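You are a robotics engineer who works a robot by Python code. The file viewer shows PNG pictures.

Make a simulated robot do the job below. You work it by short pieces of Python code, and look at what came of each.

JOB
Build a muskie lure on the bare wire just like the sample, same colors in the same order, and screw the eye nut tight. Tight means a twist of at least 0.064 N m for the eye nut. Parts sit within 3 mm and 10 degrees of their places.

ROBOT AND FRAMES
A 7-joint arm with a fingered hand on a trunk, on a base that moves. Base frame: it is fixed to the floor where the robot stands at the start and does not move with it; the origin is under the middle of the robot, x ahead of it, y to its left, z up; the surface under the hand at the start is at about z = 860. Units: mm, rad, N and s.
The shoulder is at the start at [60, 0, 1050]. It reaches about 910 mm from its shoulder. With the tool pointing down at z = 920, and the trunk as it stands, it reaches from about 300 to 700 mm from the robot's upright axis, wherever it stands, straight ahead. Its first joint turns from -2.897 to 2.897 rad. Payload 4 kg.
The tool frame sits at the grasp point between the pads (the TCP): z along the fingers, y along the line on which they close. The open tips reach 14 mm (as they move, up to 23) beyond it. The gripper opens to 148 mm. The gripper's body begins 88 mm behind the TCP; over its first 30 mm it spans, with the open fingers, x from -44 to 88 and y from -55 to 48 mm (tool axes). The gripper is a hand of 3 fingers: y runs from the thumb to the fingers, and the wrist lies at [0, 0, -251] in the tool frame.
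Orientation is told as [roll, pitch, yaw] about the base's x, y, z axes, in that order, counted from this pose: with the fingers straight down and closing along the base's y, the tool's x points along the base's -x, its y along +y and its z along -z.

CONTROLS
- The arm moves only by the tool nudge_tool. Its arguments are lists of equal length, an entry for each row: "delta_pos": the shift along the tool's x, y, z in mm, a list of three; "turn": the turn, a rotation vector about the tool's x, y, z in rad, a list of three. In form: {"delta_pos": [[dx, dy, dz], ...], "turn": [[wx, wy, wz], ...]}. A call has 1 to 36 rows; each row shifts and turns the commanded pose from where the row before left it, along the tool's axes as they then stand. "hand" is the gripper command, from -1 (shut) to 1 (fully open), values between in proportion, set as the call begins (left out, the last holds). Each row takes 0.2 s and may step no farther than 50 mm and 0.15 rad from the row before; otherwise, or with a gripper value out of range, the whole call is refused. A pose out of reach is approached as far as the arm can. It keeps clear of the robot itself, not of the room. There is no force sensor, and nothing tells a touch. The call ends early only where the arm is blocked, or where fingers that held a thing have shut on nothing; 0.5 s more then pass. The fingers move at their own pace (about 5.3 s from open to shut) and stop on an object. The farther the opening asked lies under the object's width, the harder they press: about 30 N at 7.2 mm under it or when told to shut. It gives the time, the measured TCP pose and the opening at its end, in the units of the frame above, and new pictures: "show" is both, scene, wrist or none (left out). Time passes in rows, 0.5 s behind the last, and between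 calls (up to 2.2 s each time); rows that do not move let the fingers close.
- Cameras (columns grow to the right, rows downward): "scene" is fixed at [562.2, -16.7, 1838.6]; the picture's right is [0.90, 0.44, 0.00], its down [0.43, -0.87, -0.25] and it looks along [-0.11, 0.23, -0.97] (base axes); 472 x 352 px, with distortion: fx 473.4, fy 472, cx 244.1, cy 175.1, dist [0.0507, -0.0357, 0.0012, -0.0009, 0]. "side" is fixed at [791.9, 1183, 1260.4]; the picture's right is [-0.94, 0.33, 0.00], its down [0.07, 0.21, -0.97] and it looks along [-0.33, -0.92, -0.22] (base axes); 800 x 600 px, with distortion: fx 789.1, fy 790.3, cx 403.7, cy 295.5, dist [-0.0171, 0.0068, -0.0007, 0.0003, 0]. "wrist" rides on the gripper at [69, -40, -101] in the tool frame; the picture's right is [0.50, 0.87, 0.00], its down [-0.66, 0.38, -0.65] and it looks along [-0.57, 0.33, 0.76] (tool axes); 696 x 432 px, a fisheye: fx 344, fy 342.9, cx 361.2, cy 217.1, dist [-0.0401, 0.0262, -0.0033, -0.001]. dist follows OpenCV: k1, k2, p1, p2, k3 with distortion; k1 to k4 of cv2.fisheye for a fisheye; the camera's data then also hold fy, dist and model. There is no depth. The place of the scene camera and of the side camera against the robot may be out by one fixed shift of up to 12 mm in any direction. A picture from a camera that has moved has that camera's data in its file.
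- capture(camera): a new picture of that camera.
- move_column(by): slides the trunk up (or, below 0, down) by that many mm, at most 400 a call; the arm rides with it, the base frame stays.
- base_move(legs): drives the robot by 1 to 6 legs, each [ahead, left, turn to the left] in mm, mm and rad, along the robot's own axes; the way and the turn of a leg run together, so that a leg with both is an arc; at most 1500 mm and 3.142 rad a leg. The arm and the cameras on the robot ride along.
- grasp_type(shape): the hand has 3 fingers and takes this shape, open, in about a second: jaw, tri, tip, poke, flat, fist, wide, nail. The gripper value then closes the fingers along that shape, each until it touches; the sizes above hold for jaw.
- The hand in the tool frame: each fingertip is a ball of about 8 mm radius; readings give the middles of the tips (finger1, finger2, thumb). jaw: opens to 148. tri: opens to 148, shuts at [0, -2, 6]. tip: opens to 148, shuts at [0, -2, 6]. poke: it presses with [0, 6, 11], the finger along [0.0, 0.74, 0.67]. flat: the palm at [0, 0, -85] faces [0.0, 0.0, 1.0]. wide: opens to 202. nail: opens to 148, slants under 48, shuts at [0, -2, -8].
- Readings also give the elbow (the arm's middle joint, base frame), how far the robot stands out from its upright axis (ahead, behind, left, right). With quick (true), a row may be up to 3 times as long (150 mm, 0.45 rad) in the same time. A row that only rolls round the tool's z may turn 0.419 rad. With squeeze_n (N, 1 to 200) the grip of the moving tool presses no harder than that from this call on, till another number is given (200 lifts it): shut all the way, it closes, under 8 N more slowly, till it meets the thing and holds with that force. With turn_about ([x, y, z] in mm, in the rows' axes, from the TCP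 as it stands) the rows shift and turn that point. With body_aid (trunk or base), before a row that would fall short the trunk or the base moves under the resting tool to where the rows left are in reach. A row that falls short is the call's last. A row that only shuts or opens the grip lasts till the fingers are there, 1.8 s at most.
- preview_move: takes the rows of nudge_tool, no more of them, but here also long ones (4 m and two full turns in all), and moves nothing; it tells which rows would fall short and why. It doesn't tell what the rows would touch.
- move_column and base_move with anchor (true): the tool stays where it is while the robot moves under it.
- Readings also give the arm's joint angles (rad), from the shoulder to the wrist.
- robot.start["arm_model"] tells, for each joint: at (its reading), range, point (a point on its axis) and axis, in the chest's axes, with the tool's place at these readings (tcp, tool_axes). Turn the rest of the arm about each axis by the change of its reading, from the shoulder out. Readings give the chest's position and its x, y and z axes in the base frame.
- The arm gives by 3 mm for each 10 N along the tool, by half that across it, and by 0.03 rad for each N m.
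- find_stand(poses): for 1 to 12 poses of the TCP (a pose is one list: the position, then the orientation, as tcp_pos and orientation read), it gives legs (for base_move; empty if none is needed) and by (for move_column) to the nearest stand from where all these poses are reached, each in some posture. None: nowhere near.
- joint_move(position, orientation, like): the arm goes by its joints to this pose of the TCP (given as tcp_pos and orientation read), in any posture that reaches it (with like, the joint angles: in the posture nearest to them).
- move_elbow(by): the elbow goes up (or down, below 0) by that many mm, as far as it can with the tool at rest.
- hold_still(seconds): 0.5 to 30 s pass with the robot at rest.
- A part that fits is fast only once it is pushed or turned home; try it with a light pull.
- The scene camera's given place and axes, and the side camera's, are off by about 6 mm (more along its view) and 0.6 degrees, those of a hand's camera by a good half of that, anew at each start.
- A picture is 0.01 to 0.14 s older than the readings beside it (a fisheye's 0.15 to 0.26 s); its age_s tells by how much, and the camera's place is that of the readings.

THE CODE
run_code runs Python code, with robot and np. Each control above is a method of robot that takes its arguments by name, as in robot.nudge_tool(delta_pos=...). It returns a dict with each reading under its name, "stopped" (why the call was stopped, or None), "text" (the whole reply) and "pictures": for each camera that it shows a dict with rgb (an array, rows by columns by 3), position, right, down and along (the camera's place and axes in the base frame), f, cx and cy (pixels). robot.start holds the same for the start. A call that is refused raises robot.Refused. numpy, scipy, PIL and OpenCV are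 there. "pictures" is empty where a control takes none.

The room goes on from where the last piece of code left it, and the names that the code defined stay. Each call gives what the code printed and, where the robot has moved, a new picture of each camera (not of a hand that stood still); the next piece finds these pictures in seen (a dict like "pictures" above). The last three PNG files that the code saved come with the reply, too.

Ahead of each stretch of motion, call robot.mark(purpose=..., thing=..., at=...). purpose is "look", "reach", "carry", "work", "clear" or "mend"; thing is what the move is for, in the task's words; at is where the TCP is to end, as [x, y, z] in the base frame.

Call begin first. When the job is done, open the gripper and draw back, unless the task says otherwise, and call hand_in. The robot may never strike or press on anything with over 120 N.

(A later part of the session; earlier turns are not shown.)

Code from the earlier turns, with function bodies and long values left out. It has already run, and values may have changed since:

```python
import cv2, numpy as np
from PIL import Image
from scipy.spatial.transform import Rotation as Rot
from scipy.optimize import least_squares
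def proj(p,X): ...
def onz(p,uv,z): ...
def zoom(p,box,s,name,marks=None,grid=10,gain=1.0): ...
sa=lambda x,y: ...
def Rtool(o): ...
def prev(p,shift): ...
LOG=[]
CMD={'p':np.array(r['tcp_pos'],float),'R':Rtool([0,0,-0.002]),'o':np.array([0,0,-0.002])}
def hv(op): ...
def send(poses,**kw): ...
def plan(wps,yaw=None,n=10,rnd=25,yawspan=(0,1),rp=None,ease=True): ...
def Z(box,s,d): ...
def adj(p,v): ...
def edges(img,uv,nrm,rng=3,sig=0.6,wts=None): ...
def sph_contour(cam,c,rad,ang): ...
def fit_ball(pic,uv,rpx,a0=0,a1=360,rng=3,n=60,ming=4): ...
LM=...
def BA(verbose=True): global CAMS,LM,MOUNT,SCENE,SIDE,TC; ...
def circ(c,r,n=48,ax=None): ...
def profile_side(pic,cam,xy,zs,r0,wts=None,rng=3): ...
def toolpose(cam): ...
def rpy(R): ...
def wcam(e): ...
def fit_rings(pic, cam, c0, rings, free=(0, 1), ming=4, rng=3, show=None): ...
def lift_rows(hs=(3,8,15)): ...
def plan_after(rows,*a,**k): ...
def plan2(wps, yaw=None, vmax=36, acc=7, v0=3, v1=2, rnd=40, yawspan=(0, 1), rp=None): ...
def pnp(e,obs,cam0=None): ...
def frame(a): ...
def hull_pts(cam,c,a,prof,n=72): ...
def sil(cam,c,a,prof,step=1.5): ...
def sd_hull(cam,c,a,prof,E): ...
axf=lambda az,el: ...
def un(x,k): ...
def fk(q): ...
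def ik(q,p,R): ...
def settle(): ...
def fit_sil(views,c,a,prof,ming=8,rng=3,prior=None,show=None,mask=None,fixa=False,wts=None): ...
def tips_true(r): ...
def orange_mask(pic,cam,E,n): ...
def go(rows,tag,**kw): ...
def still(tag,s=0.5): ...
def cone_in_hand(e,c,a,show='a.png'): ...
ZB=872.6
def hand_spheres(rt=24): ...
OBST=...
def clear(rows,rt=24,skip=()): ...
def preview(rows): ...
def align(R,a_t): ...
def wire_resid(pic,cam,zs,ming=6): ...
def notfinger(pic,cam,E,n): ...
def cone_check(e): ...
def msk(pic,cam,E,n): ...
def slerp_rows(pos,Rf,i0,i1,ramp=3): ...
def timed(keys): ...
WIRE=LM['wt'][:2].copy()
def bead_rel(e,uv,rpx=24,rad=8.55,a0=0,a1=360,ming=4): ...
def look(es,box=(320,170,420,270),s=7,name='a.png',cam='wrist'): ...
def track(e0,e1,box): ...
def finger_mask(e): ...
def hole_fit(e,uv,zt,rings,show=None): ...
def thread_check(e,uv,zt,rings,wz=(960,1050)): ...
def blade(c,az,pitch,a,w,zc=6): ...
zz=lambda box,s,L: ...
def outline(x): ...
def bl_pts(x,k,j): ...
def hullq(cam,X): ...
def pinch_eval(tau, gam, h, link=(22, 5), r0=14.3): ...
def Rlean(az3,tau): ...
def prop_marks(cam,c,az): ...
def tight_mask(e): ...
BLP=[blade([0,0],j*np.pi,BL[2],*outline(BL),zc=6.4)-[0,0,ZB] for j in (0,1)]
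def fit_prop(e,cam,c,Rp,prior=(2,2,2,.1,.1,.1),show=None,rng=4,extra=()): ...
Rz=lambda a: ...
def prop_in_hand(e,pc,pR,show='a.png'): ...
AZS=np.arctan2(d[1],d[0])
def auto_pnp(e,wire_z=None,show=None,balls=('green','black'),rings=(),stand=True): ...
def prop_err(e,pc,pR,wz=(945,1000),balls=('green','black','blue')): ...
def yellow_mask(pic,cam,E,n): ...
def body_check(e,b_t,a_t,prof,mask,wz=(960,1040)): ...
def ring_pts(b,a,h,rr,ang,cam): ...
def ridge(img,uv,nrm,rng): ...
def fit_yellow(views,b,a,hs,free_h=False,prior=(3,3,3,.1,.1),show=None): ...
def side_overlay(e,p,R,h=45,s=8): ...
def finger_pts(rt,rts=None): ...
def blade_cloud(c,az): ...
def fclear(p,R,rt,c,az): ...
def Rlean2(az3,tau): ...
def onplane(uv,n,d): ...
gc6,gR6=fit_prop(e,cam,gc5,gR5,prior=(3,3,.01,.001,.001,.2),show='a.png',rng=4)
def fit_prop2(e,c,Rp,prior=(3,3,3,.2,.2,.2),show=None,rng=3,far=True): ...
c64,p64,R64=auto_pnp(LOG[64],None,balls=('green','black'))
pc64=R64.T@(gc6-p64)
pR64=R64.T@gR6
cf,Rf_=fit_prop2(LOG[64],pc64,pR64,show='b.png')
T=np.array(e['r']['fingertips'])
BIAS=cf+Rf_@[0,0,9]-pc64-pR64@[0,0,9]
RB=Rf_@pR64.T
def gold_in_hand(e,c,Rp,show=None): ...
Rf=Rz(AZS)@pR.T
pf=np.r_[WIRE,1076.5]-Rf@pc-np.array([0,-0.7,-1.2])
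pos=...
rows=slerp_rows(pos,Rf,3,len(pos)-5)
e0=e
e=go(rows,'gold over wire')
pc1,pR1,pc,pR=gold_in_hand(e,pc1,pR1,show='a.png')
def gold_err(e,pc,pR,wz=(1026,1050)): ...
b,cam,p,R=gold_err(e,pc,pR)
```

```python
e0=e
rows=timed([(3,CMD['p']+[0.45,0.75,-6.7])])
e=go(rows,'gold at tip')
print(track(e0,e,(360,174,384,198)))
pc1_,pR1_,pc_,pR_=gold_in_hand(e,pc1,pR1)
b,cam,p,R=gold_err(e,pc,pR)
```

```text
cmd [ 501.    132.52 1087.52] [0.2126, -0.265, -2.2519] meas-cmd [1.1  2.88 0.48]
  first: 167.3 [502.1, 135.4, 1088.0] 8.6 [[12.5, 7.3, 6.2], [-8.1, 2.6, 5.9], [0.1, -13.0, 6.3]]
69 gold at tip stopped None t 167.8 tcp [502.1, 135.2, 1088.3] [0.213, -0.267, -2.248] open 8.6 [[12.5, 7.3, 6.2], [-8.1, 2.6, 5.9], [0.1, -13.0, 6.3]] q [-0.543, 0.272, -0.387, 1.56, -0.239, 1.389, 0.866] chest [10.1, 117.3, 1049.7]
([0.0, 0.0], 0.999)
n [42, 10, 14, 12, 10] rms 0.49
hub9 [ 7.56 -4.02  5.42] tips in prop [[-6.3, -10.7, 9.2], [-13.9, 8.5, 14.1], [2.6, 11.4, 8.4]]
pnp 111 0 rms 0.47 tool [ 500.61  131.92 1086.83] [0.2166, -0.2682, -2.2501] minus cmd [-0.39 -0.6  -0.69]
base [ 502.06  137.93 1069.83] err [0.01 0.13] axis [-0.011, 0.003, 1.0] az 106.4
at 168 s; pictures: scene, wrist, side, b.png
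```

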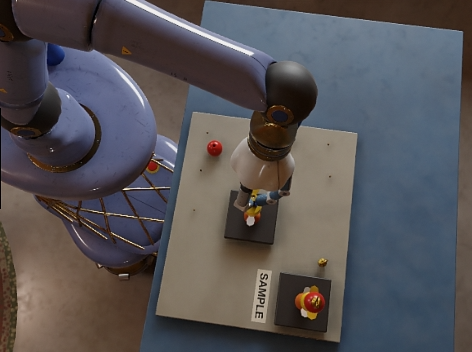

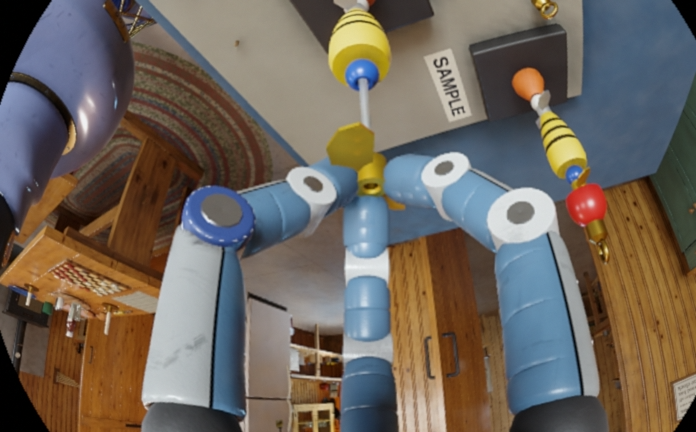

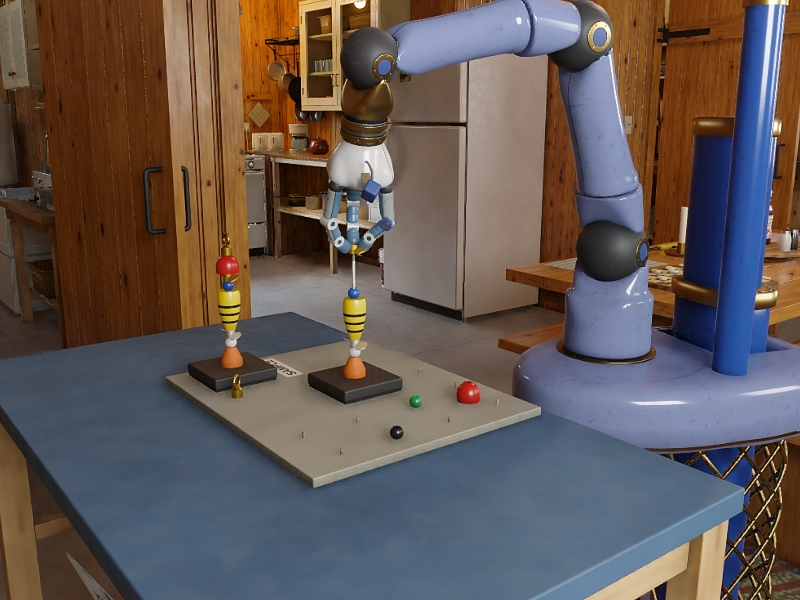

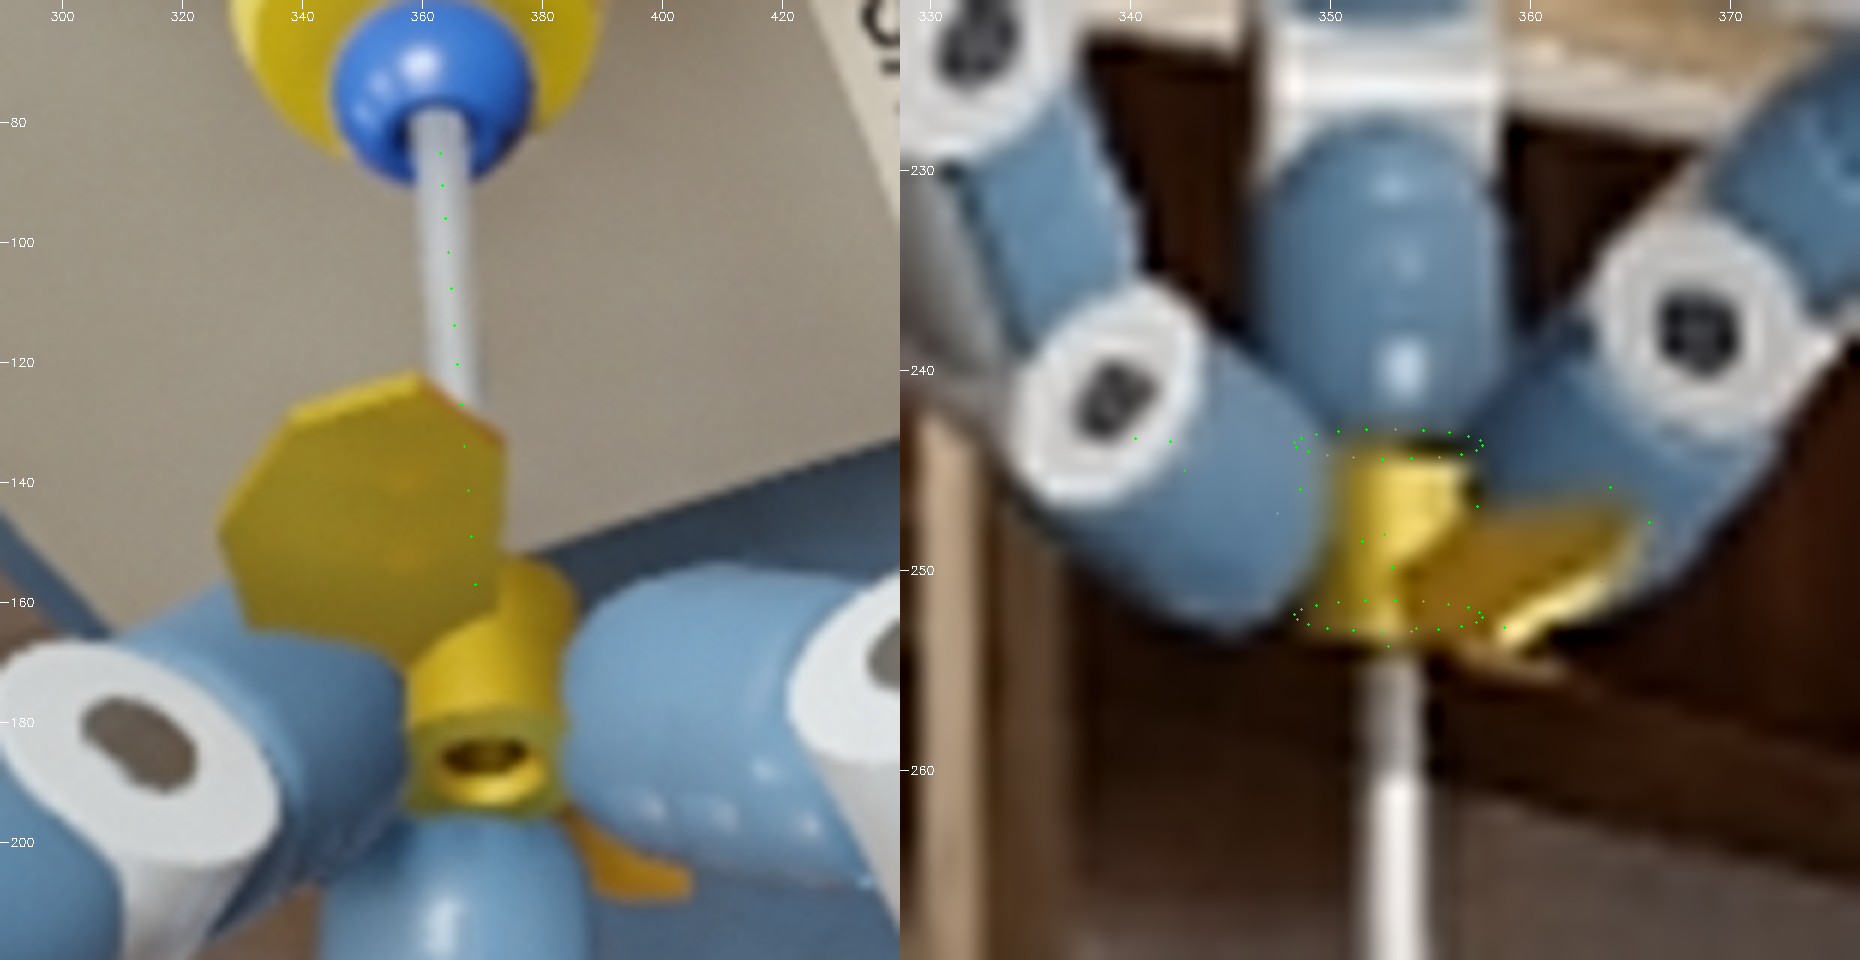

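```python
c58,p58,R58=auto_pnp(LOG[58],(1028,1055))
obs=[]
for i in (58,68,69):
    cm=auto_pnp(LOG[i],(1026,1050))[0]
    u=proj(cm,np.r_[WIRE,1014.6]);rp=8.55*344/np.linalg.norm(np.r_[WIRE,1014.6]-cm['position'])
    x,E,sd=fit_ball(LOG[i]['wrist'],u,rp,rng=3);print(i,u,x,sd,[ (z,(onz(cm,x[:2],z)[:2]-WIRE).round(2).tolist()) for z in (1014,1014.6,1015.2)])
    for zt in (1007.3,):
        c,sd,n=fit_rings(LOG[i]['wrist'],cm,np.r_[WIRE,zt],[(0,14.2,-130,130)],rng=2);print('   yellow top',c[:2]-WIRE,sd,n)
look([LOG[58]],box=(320,100,420,260),s=6)
```

```text
pnp 117 1 rms 0.34 tool [ 502.88  138.05 1044.89] [-0.0002, -0.0004, -0.9541] minus cmd [ 0.54 -0.26 -0.11]
pnp 116 1 rms 0.35 tool [ 502.89  138.06 1044.89] [-0.0003, -0.0004, -0.9541] minus cmd [ 0.54 -0.25 -0.11]
58 [366.84 163.06] [366.76 161.48   5.49] 0.26568737514774804 [(1014, [-0.42, 0.16]), (1014.6, [-0.76, 0.3]), (1015.2, [-1.1, 0.44])]
   yellow top [-0.91  0.44] 0.2668958431137098 37
pnp 107 0 rms 0.43 tool [ 500.27  130.17 1093.28] [0.2166, -0.2683, -2.2492] minus cmd [-0.28 -1.6  -0.94]
68 [361.76  66.08] [361.34  64.67   4.71] 0.1532358351059239 [(1014, [-0.13, 0.51]), (1014.6, [-0.11, 0.92]), (1015.2, [-0.09, 1.33])]
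   yellow top [-0.43  0.89] 0.22439970283256355 43
pnp 111 0 rms 0.47 tool [ 500.61  131.92 1086.83] [0.2166, -0.2682, -2.2501] minus cmd [-0.39 -0.6  -0.69]
69 [362.09  76.15] [361.59  74.4    4.84] 0.21208877623149455 [(1014, [-0.14, 0.7]), (1014.6, [-0.12, 1.13]), (1015.2, [-0.09, 1.57])]
   yellow top [-0.44  1.05] 0.1621415480679317 42
at 168 s; pictures: a.png
```

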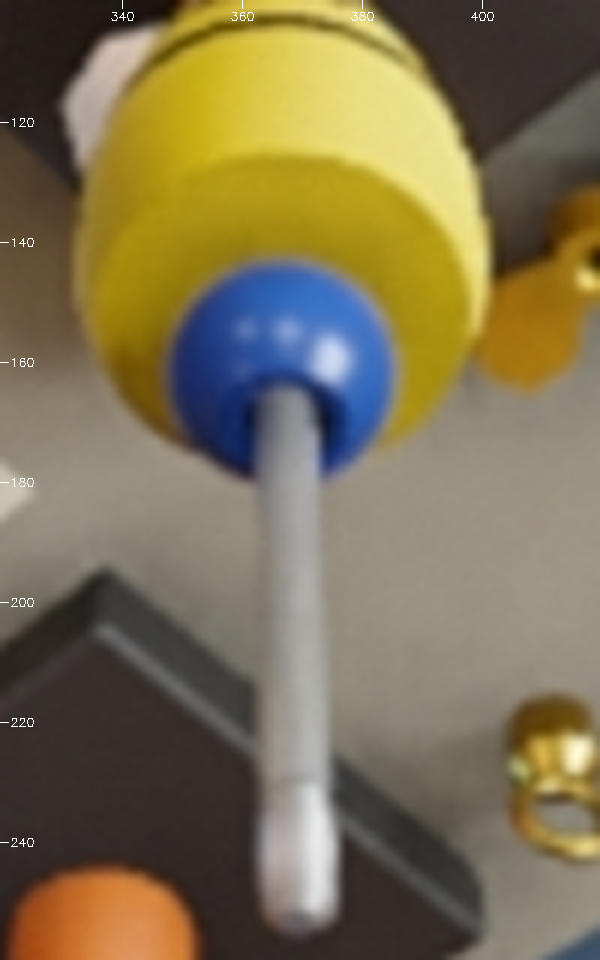

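```python
LM['bluew']=np.r_[WIRE+[-0.1,0.05],1013.4]
e0=e;p0=CMD['p'].copy()
rows=[(p0+[0,0.05*min(1,d/4),-d],CMD['o']) for d in (1,2.2,3.6,5.5,8,11,14,17)]
e=go(rows,'gold threading')
print(track(e0,e,(330,135,372,162)))
cam,p,R=auto_pnp(e,(1024,1034),balls=('green','black','bluew'))
Image.fromarray(np.hstack([zoom(e['wrist'],(300,90,440,230),6,None),zoom(e['side'],(317,225,387,295),12,None)])).save('a.png');print(p+R@pc)
```

```text
cmd [ 501.    132.57 1070.52] [0.2126, -0.265, -2.2519] meas-cmd [ 1.2   1.73 -1.42]
  first: 169.8 [502.2, 134.3, 1069.1] 8.7 [[12.5, 7.3, 6.2], [-5.9, 3.0, 5.9], [0.1, -13.0, 6.3]]
70 gold threading stopped None t 170.3 tcp [502.3, 134.2, 1069.2] [0.213, -0.267, -2.248] open 8.2 [[12.5, 7.3, 6.2], [-5.9, 3.0, 5.9], [-0.4, -14.1, 5.4]] q [-0.541, 0.281, -0.386, 1.604, -0.239, 1.339, 0.876] chest [10.1, 117.5, 1049.7]
([-0.375, 1.0], 0.963)
pnp 102 1 rms 0.46 tool [ 500.69  130.78 1069.35] [0.216, -0.2675, -2.2493] minus cmd [-0.31 -1.79 -1.18]
[ 502.14  136.8  1052.35]
at 170 s; pictures: scene, wrist, side, a.png
```

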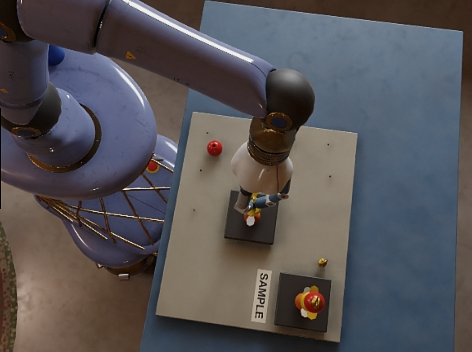

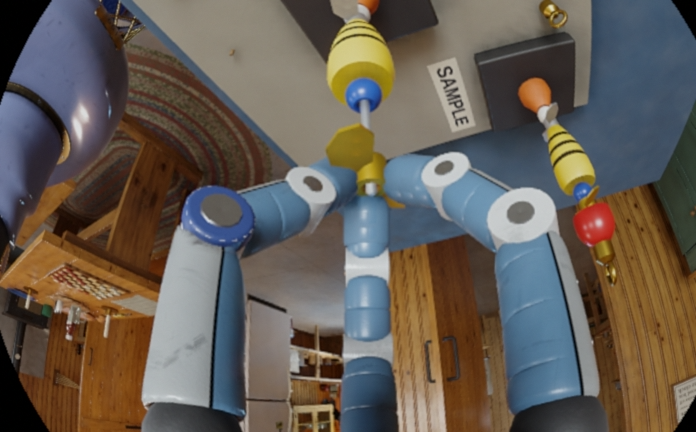

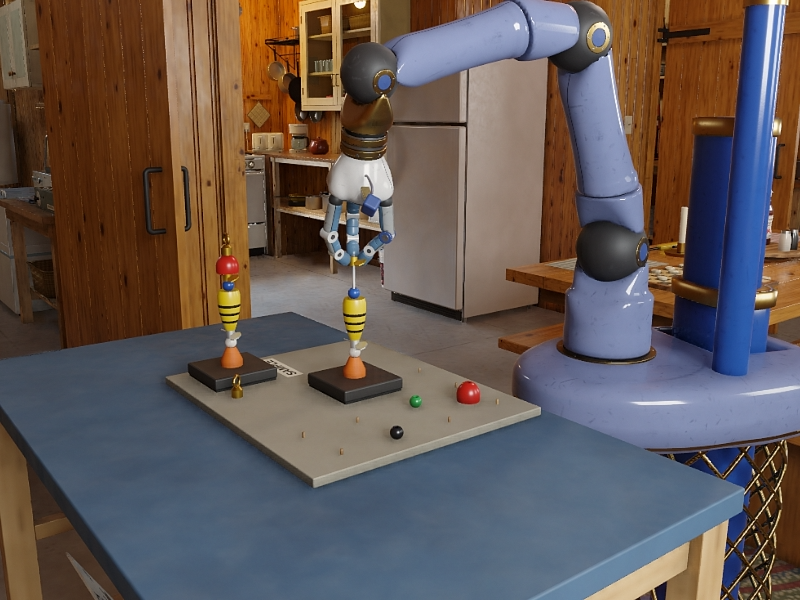

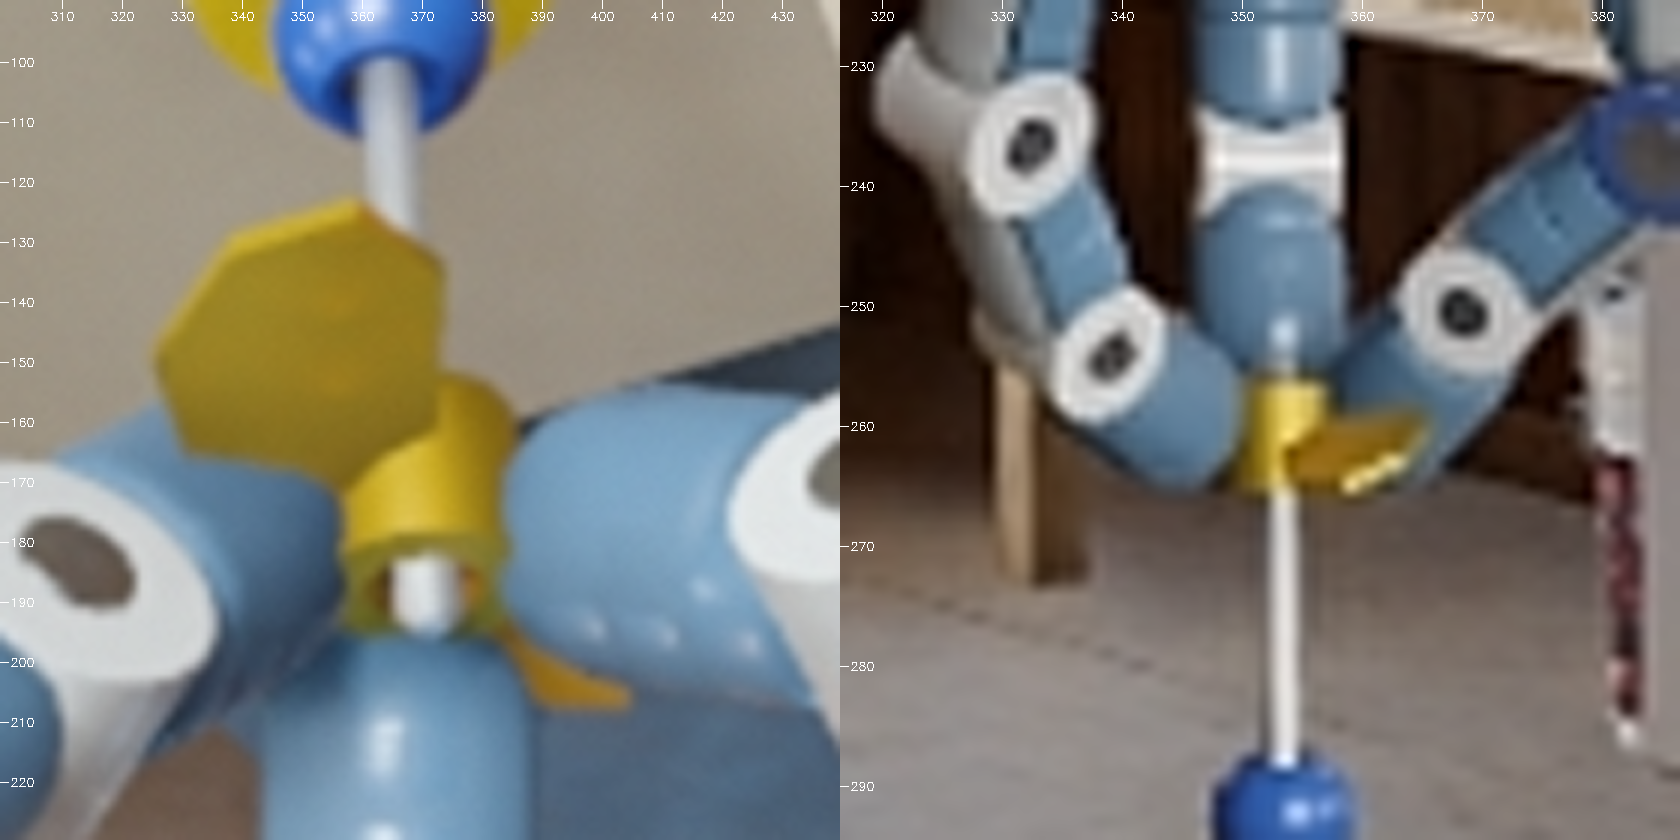

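```python
pf=CMD['p']+[0,0.5,-30.6]
rows=plan2([pf],vmax=8,acc=3,v0=3,v1=1.5);print([round(r_[0][2],1) for r_ in rows])
r=send(rows)
robot.mark(purpose='clear',thing='gold prop',at=(pf+[0,8,55]).round(1).tolist())
e=go([(CMD['p'],CMD['o'])],'gold released',hand=hv(30))
cam,p,R=auto_pnp(e,(1040,1055),balls=('green','black'))
gc,gR=fit_prop(e,cam,np.r_[WIRE,1020.7],Rz(AZS),prior=(.5,.5,2,.05,.05,.2),show='a.png');print(gc,gR[:,2],np.degrees(np.arctan2(gR[1,0],gR[0,0])))
```

```text
[np.float64(1067.6), np.float64(1063.4), np.float64(1057.0), np.float64(1049.1), np.float64(1044.1), np.float64(1041.4), np.float64(1039.9)]
cmd [ 501.    133.07 1039.92] [0.2126, -0.265, -2.2519] meas-cmd [0.9  0.13 0.78]
cmd [ 501.    133.07 1039.92] [0.2126, -0.265, -2.2519] meas-cmd [0.8  0.13 0.98]
  first: 173.3 [501.8, 133.2, 1040.9] 29.5 [[19.6, 11.4, 5.9], [-20.4, 10.8, 5.8], [-0.6, -22.9, 6.3]]
71 gold released stopped None t 173.8 tcp [501.8, 133.3, 1040.9] [0.215, -0.267, -2.249] open 29.5 [[19.6, 11.4, 5.9], [-20.4, 10.8, 5.8], [-0.6, -22.9, 6.3]] q [-0.541, 0.302, -0.38, 1.669, -0.237, 1.257, 0.901] chest [10.1, 117.3, 1049.7]
pnp 86 0 rms 0.4 tool [ 500.72  131.25 1039.6 ] [0.2158, -0.2681, -2.2494] minus cmd [-0.28 -1.83 -0.33]
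prop fit n [58, 34, 34] rms 0.59
[ 502.09  137.31 1019.66] [ 0.01 -0.02  1.  ] 105.45766278195731
at 174 s; pictures: scene, wrist, side, a.png
```

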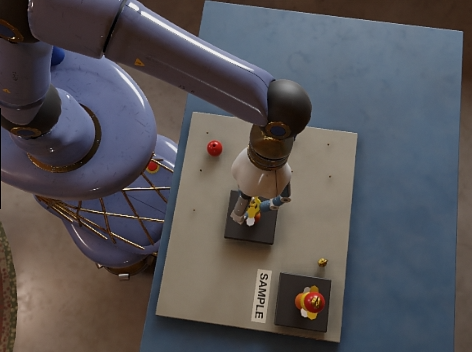

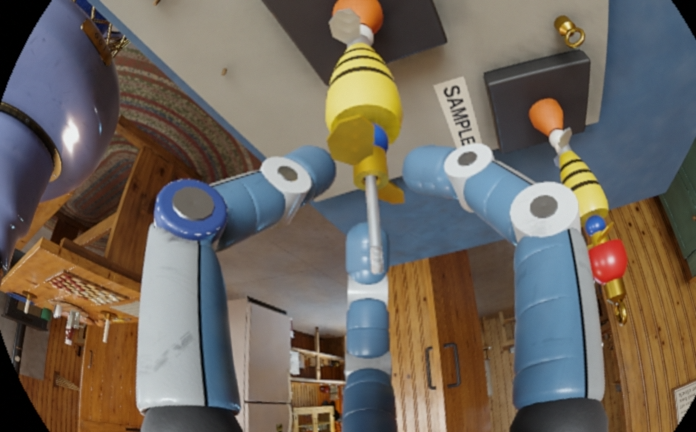

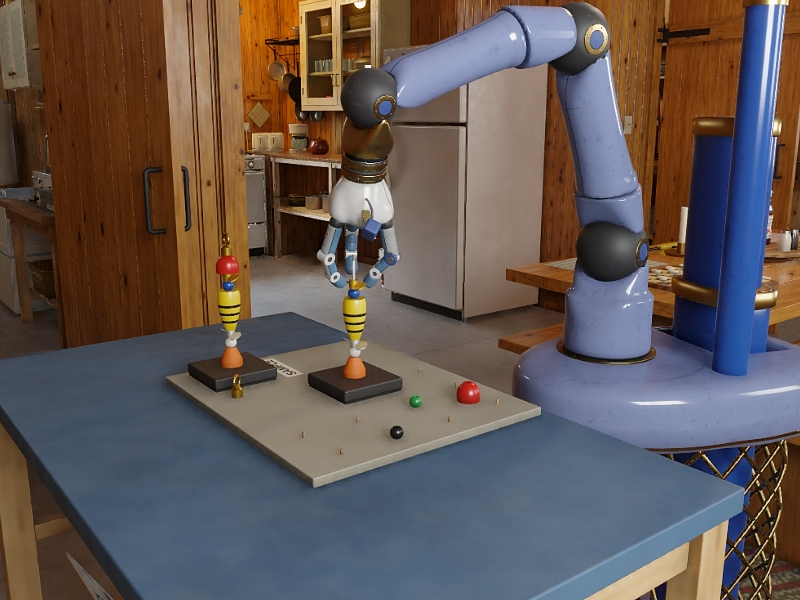

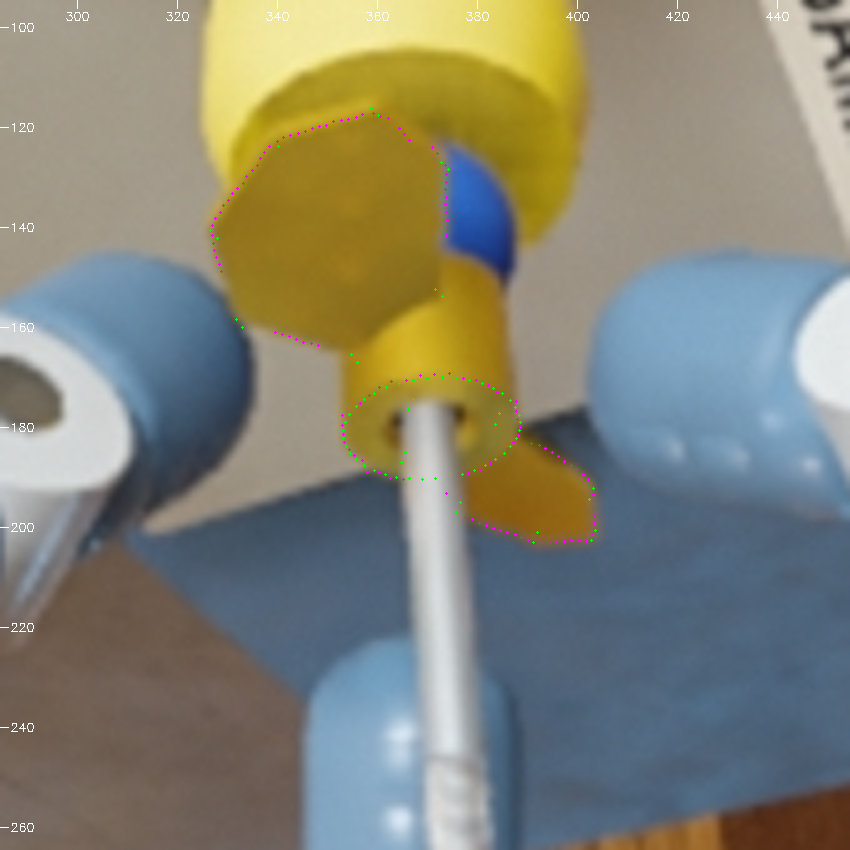

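```python
RH=np.array([366.6,235.0,ZB])
avg=np.mean([LOG[i]['side']['rgb'].astype(float) for i in range(46,72)],axis=0).astype(np.uint8)
u=proj(SIDE,RH+[0,0,13]).round();u2=proj(SIDE,np.array([660,29,1055.])).round();u3=proj(SIDE,np.array([665,115,888.])).round()
Image.fromarray(np.hstack([zoom(avg,(u[0]-20,u[1]-20,u[0]+20,u[1]+20),16,None),zoom(avg,(u2[0]-32,u2[1]-32,u2[0]+32,u2[1]+32),10,None),zoom(avg,(u3[0]-20,u3[1]-20,u3[0]+20,u3[1]+20),16,None)])).save('a.png')
ims=[]
for i,q in enumerate(LOG):
    try:
        cm=wcam(q);u=proj(cm,RH+[0,0,13])
    except Exception as ex: continue
    if 20<u[0]<676 and 20<u[1]<412: print(i,u.round(),round(np.linalg.norm(cm['position']-RH)),round(np.degrees(np.arcsin((cm['position']-RH)[2]/np.linalg.norm(cm['position']-RH)))))
```

```text
0 [583. 197.] 546 41
1 [545. 153.] 462 50
29 [137. 328.] 189 50
30 [134. 359.] 172 45
31 [130. 357.] 171 46
32 [133. 353.] 175 46
33 [133. 353.] 175 46
34 [131. 354.] 172 46
35 [144. 298.] 195 37
36 [149. 301.] 197 37
37 [152. 294.] 200 38
38 [152. 294.] 200 38
59 [ 55. 213.] 281 28
60 [ 46. 226.] 278 25
61 [ 47. 238.] 285 24
62 [ 65. 258.] 295 23
at 174 s; pictures: a.png
```

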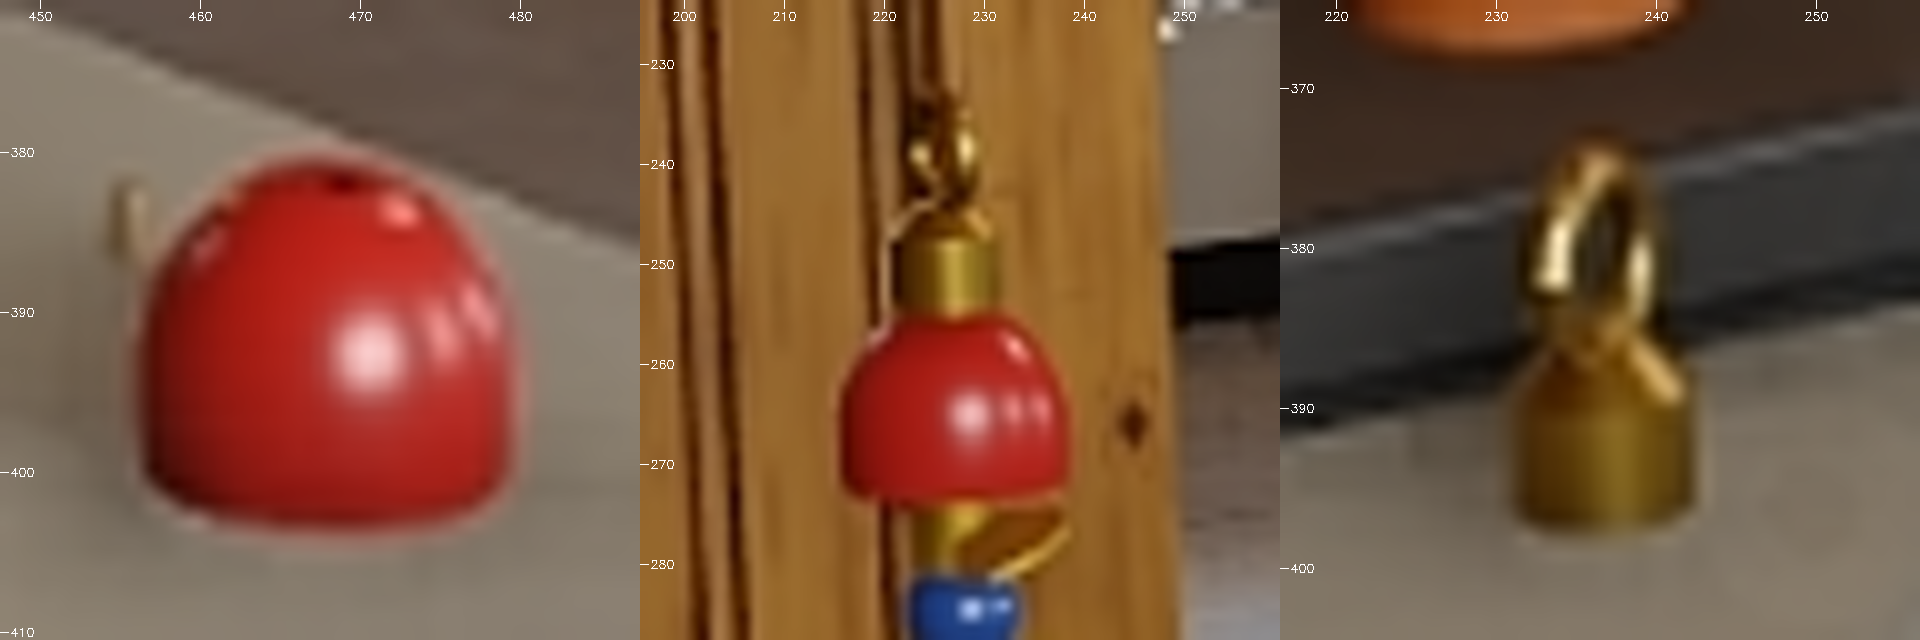

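```python
PR=[(0,15.6),(4,16.2),(8,16.2),(12,15.6),(16,14.3),(20,12.0),(23,9.6),(26,6.0)]
views=[(dict(SIDE,rgb=avg),SIDE)]
for i in (35,38,59,62):
    views.append((LOG[i]['wrist'],auto_pnp(LOG[i],None,balls=('green','black'))[0]))
c,a_,sd,n=fit_sil([views[0],views[3],views[4]],RH,np.array([0,0,1.]),PR,prior=[3,3,.01,1e-4,1e-4],show='a.png',wts=None);print(c,sd,n)
RH=c.copy()
yawr=np.radians(-69);Rr=Rtool([0,0,yawr]);pr=RH+[0,0,15.4]-Rr@[0.3,-0.4,0]
OBST['goldw']=(np.array(WIRE),1026,1027,1);OBST.pop('red')
pos=plan2([CMD['p']+[0,0,72],np.r_[440,180,1095],np.r_[pr[:2],990],pr+[0,0.8,7]],vmax=32,acc=6,rnd=45)
rows=slerp_rows(pos,Rr,4,len(pos)-5);print(len(rows),preview(rows),clear(rows,29))
print([np.round(r_[0]).tolist() for r_ in rows])
```

```text
pnp 35 1 rms 0.57 tool [460.47 314.76 888.78] [0.0767, 0.1133, -1.7847] minus cmd [ 0.57 -1.04  0.93]
pnp 41 1 rms 0.66 tool [458.72 316.43 894.47] [0.0716, 0.1197, -1.7854] minus cmd [-0.07 -0.78 -0.48]
pnp 58 1 rms 0.49 tool [574.3  154.94 907.42] [-0.0148, -0.0603, -2.594] minus cmd [-1.96 -1.57 -1.87]
pnp 68 1 rms 0.62 tool [593.62 180.45 894.43] [-0.0158, -0.0605, -2.5941] minus cmd [-0.98 -1.2  -1.41]
[366.41 234.23 872.61] 0.43347207914490393 [51, 80, 80]
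max step 30.792887011283742 0.13364299389743725
18 every row is in reach
fingertips at the last pose, as now bent (base frame): [[371.0, 258.0, 888.0], [385.0, 220.0, 888.0], [346.0, 227.0, 888.0]] {'wire': (13.6, 4), 'sample': (141.4, 3), 'sprop1': (155.8, 0), 'sprop2': (129.9, 0), 'yellow': (8.4, 0), 'green': (34.7, 17), 'black': (118.3, 17), 'pA': (97.3, 17), 'pB': (35.9, 17), 'pC': (43.9, 17), 'pD': (131.9, 17), 'pE': (209.8, 17), 'pF': (26.5, 17), 'pG': (203.3, 17), 'bluew': (11.5, 0), 'silverw': (53.4, 0), 'nut': (170.3, 0), 'goldw': (15.6, 0), 'board': (6.9, 17), 'stand': (40.6, 17)}
[[501.0, 133.0, 1043.0], [501.0, 133.0, 1048.0], [501.0, 133.0, 1058.0], [501.0, 133.0, 1075.0], [496.0, 137.0, 1099.0], [474.0, 154.0, 1104.0], [450.0, 172.0, 1095.0], [430.0, 187.0, 1078.0], [413.0, 200.0, 1056.0], [397.0, 212.0, 1033.0], [381.0, 223.0, 1009.0], [371.0, 231.0, 981.0], [367.0, 234.0, 951.0], [367.0, 235.0, 926.0], [367.0, 235.0, 910.0], [367.0, 235.0, 901.0], [367.0, 235.0, 897.0], [367.0, 235.0, 895.0]]
at 174 s; pictures: scene, wrist, side
```

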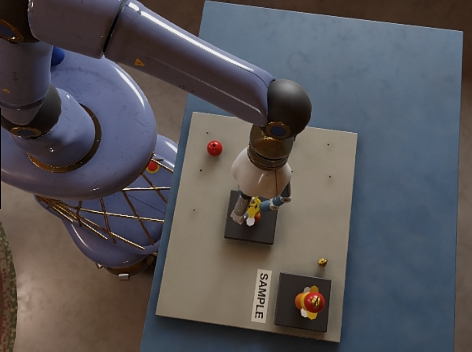

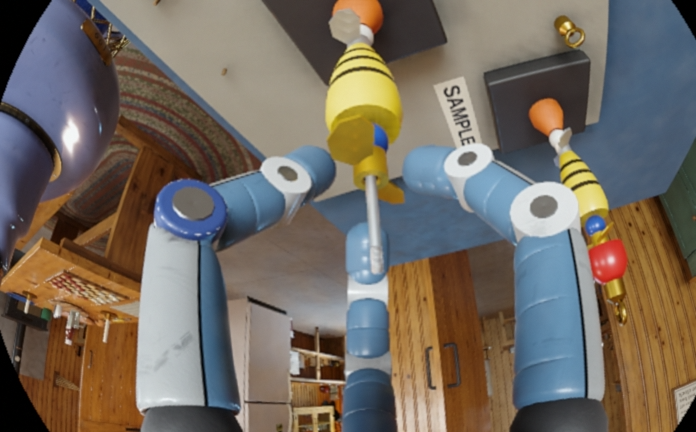

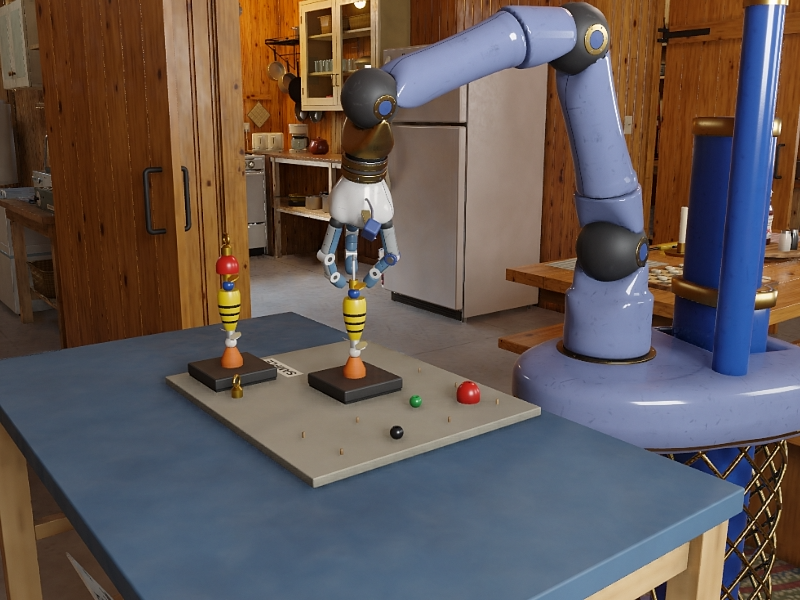

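```python
ok=True
for rt,dz in ((23,0),(24,1),(26,3),(28,8)):
    f=fclear(p+[0,0,dz],R,rt,gc,105.5);print(rt,f['blade']);ok&=min(f['blade'])>0.8
assert ok
robot.mark(purpose='reach',thing='red head',at=pr.round(1).tolist())
e=go(rows,'near red',hand=hv(43))
cam,p,R=auto_pnp(e,None,balls=('green','black'),show='b.png')
M=tight_mask(e)
mk=lambda pic,cam,E,n:(M[np.clip(E[:,1].round().astype(int),0,431),np.clip(E[:,0].round().astype(int),0,695)]==0) if cam['model']=='fisheye' else np.ones(len(E),bool)
c,a_,sd,n=fit_sil([(e['wrist'],cam)],RH,np.array([0,0,1.]),PR,prior=[3,3,.01,1e-4,1e-4],show='a.png',mask=mk);print(c,sd,n)
```

```text
23 [6.5, 10.9, 2.6]
24 [7.5, 12.3, 3.1]
26 [9.7, 15.2, 3.8]
28 [13.0, 20.6, 5.8]
cmd [366.89 234.9  895.01] [0.0, 0.0, -1.2043] meas-cmd [ 1.01 -1.7  -1.51]
  first: 177.7 [367.9, 233.2, 893.5] 42.7 [[24.4, 15.0, 5.5], [-25.6, 14.9, 6.6], [-0.3, -30.4, 6.0]]
72 near red stopped None t 178.2 tcp [367.9, 233.3, 893.7] [0.002, 0.0, -1.205] open 42.7 [[24.4, 15.0, 5.5], [-25.6, 14.9, 6.6], [-0.3, -30.4, 6.0]] q [-0.674, 0.171, -0.314, 2.313, 0.084, 0.667, -0.07] chest [10.1, 117.3, 1049.6]
pnp 57 1 rms 0.55 tool [367.56 232.31 893.04] [0.0027, -0.0009, -1.2066] minus cmd [ 0.67 -2.59 -1.97]
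[367.39 234.67 872.62] 0.5246398324346793 [167]
at 178 s; pictures: scene, wrist, side, b.png, a.png
```

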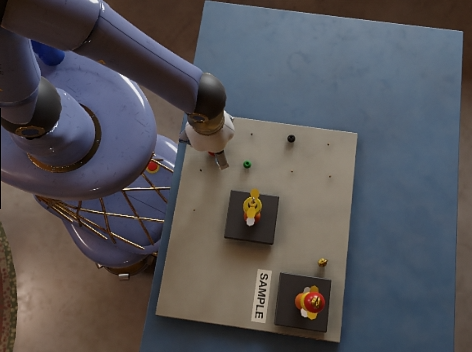

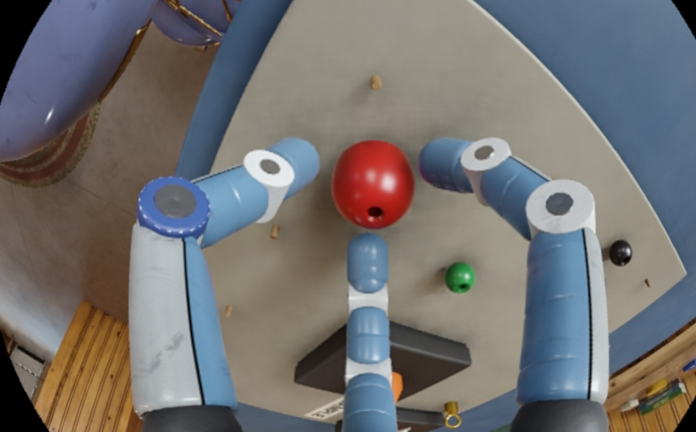

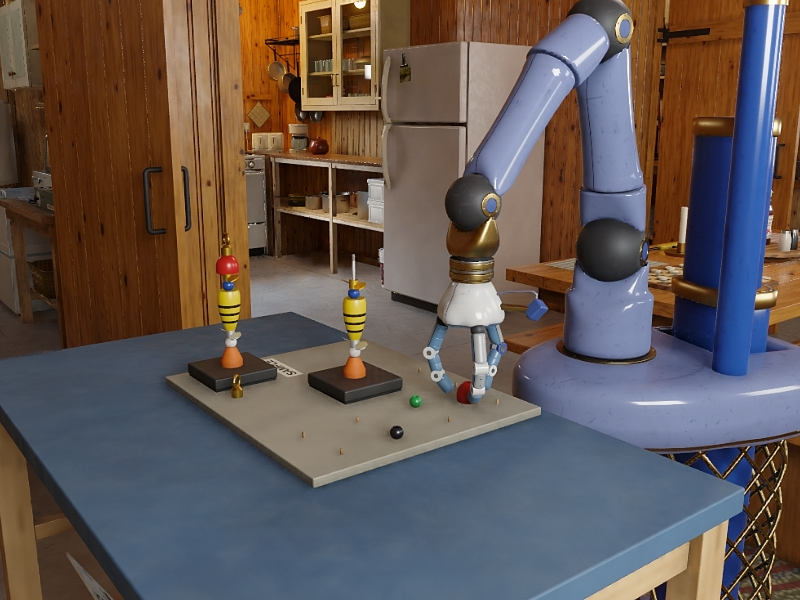

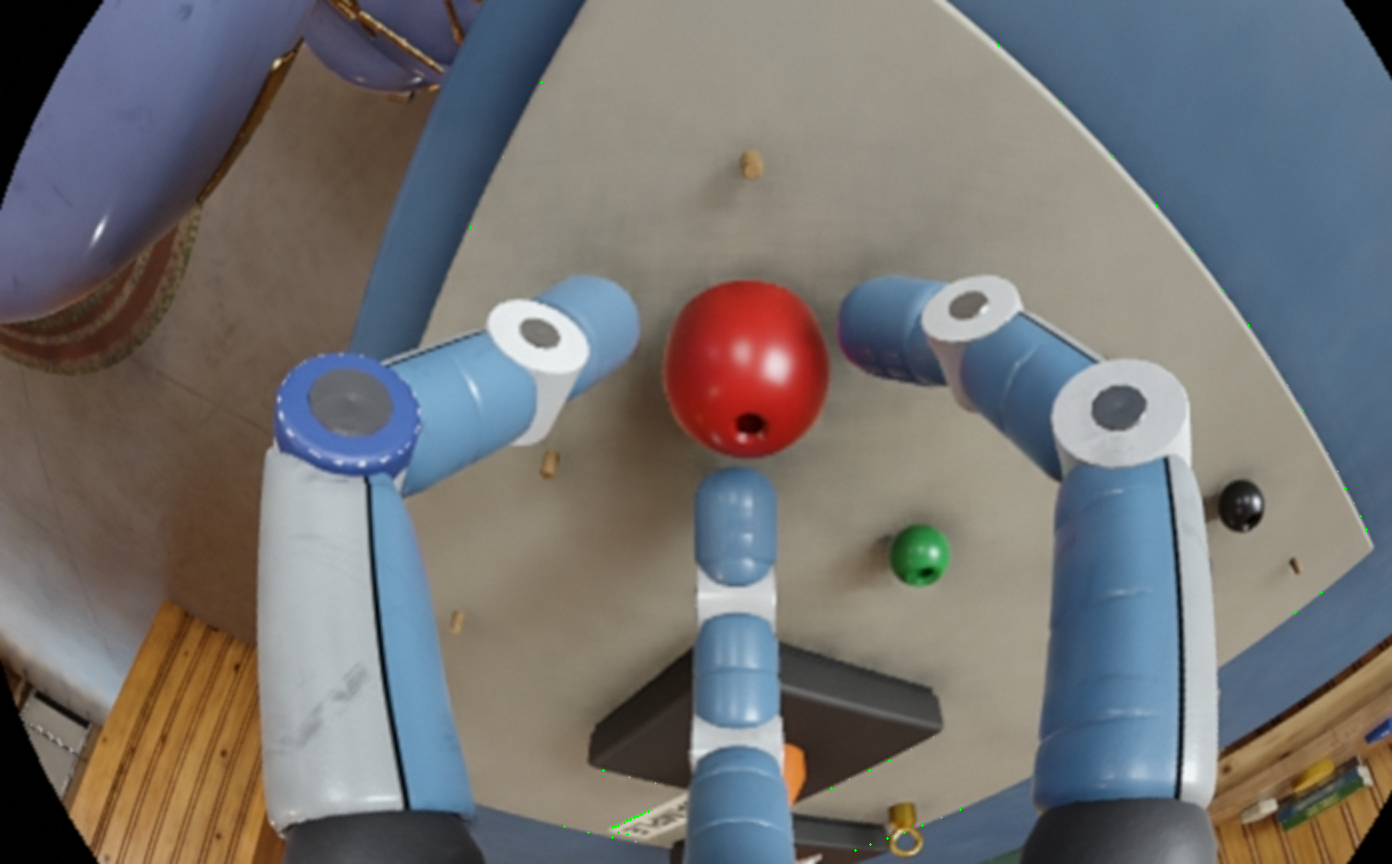

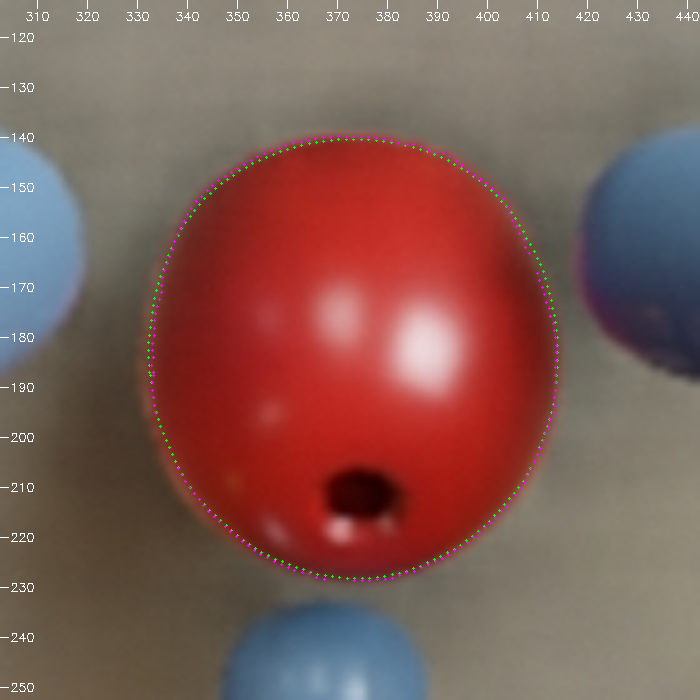

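```python
RH=c.copy();tgt=RH+[0,0,15.2]-R@[0.2,-0.4,0];d=tgt-p;print(d)
d[1]-=0.6
e=go(timed([(3,CMD['p']+d)]),'at red')
cam,p,R=auto_pnp(e,None,balls=('green','black'));M=tight_mask(e)
c,a_,sd,n=fit_sil([(e['wrist'],cam)],RH,np.array([0,0,1.]),PR,prior=[3,3,.01,1e-4,1e-4],show='a.png',mask=mk);print(c,sd,n,'in tool',R.T@(c-p))
print((np.array(e['r']['fingertips'])@R.T+p-c).round(1),np.linalg.norm((np.array(e['r']['fingertips'])@R.T+p-c)[:,:2],axis=1))
```

```text
[ 0.28  2.32 -5.22]
cmd [367.17 236.61 889.79] [0.0, 0.0, -1.2043] meas-cmd [1.63 1.79 0.41]
  first: 179.0 [368.8, 238.4, 890.2] 42.7 [[24.4, 15.0, 5.5], [-25.6, 14.9, 6.6], [-0.3, -30.4, 6.0]]
73 at red stopped None t 179.5 tcp [368.7, 238.5, 890.0] [0.002, 0.0, -1.205] open 42.7 [[24.4, 15.0, 5.5], [-25.6, 14.9, 6.6], [-0.3, -30.4, 6.0]] q [-0.674, 0.188, -0.307, 2.309, 0.093, 0.653, -0.07] chest [10.1, 117.3, 1049.6]
pnp 56 1 rms 0.53 tool [369.14 235.42 888.34] [0.0038, -0.0011, -1.2068] minus cmd [ 1.97 -1.19 -1.45]
[367.32 234.96 872.62] 0.4258055041689225 [147] in tool [ 0.23 -1.93 15.71]
[[  7.2  28.6  10.2]
 [ 24.9 -18.2   9.2]
 [-26.5 -10.6   9.6]] [29.49 30.81 28.51]
at 180 s; pictures: scene, wrist, side, a.png
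```

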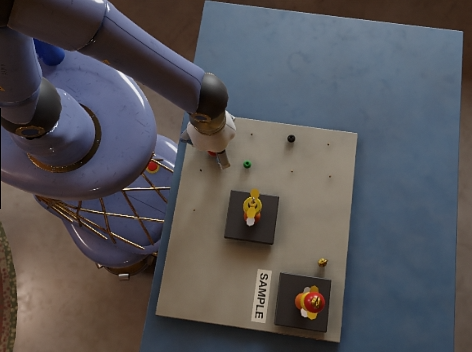

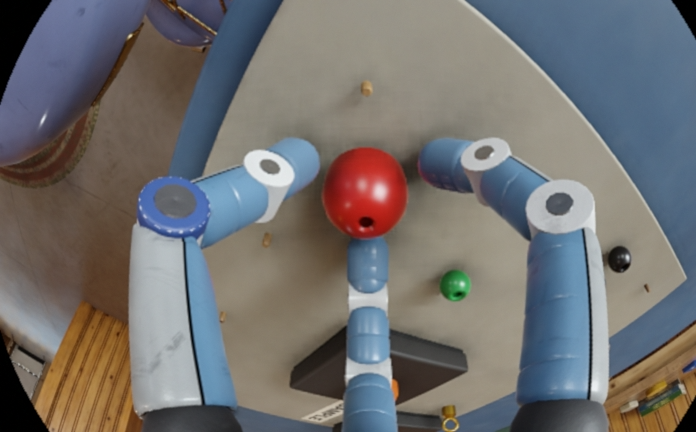

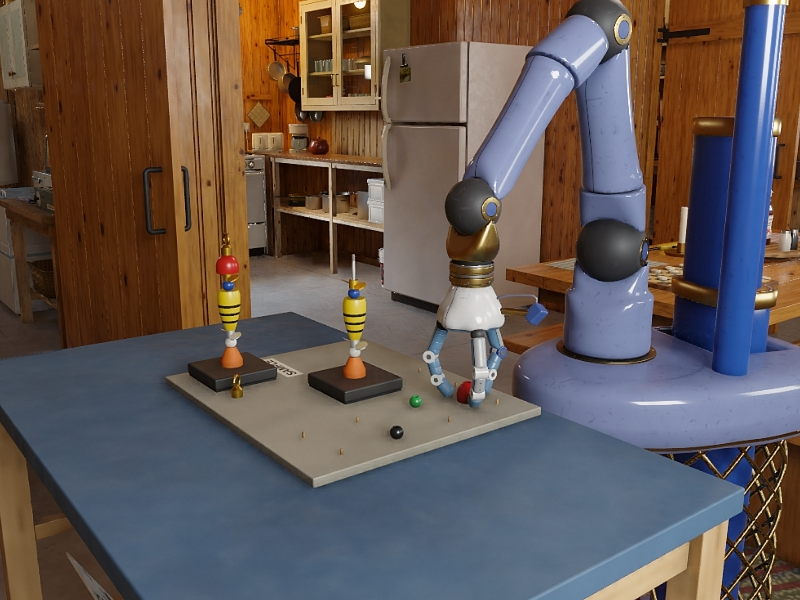

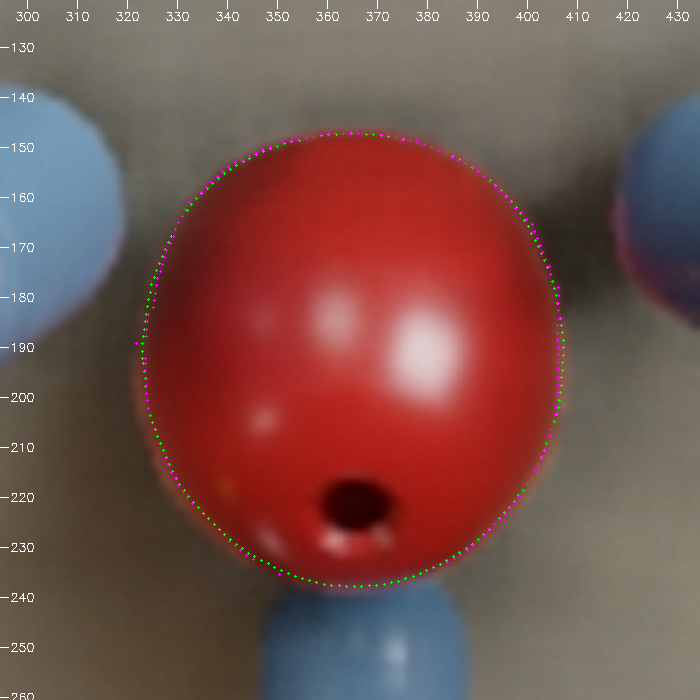

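```python
pf=CMD['p']+[-0.5,-0.1,-0.5]
e=go([(pf,CMD['o'])]*4,'grip red',hand=-1,squeeze_n=5)
cam,p,R=auto_pnp(e,None,balls=('green','black'));M=tight_mask(e)
c,a_,sd,n=fit_sil([(e['wrist'],cam)],c,np.array([0,0,1.]),PR,prior=[3,3,.01,1e-4,1e-4],show='a.png',mask=mk);print(c,sd,n,'in tool',R.T@(c-p))
print((np.array(e['r']['fingertips'])@R.T+p-c).round(1),np.linalg.norm((np.array(e['r']['fingertips'])@R.T+p-c)[:,:2],axis=1))
```

```text
cmd [366.67 236.51 889.29] [0.0, 0.0, -1.2043] meas-cmd [ 2.13  0.69 -1.49]
  first: 181.1 [368.8, 237.2, 887.8] 27.4 [[17.1, 9.9, 5.1], [-20.1, 11.0, 5.6], [-0.8, -20.8, 6.1]]
74 grip red stopped None t 181.6 tcp [368.8, 237.2, 887.8] [0.002, 0.0, -1.205] open 26.9 [[17.1, 9.9, 5.9], [-20.1, 11.0, 5.6], [0.5, -20.6, 5.3]] q [-0.674, 0.19, -0.307, 2.313, 0.094, 0.648, -0.07] chest [10.1, 117.3, 1049.6]
pnp 53 1 rms 0.48 tool [368.34 235.05 886.94] [0.0037, -0.0004, -1.2064] minus cmd [ 1.67 -1.46 -2.35]
[367.99 234.01 872.63] 0.44691634555340354 [81] in tool [-0.84 -0.75 14.31]
[[  3.5  20.6   8.4]
 [ 17.8 -13.8   8.8]
 [-19.1  -5.8   8.9]] [20.85 22.54 19.93]
at 182 s; pictures: scene, wrist, side, a.png
```

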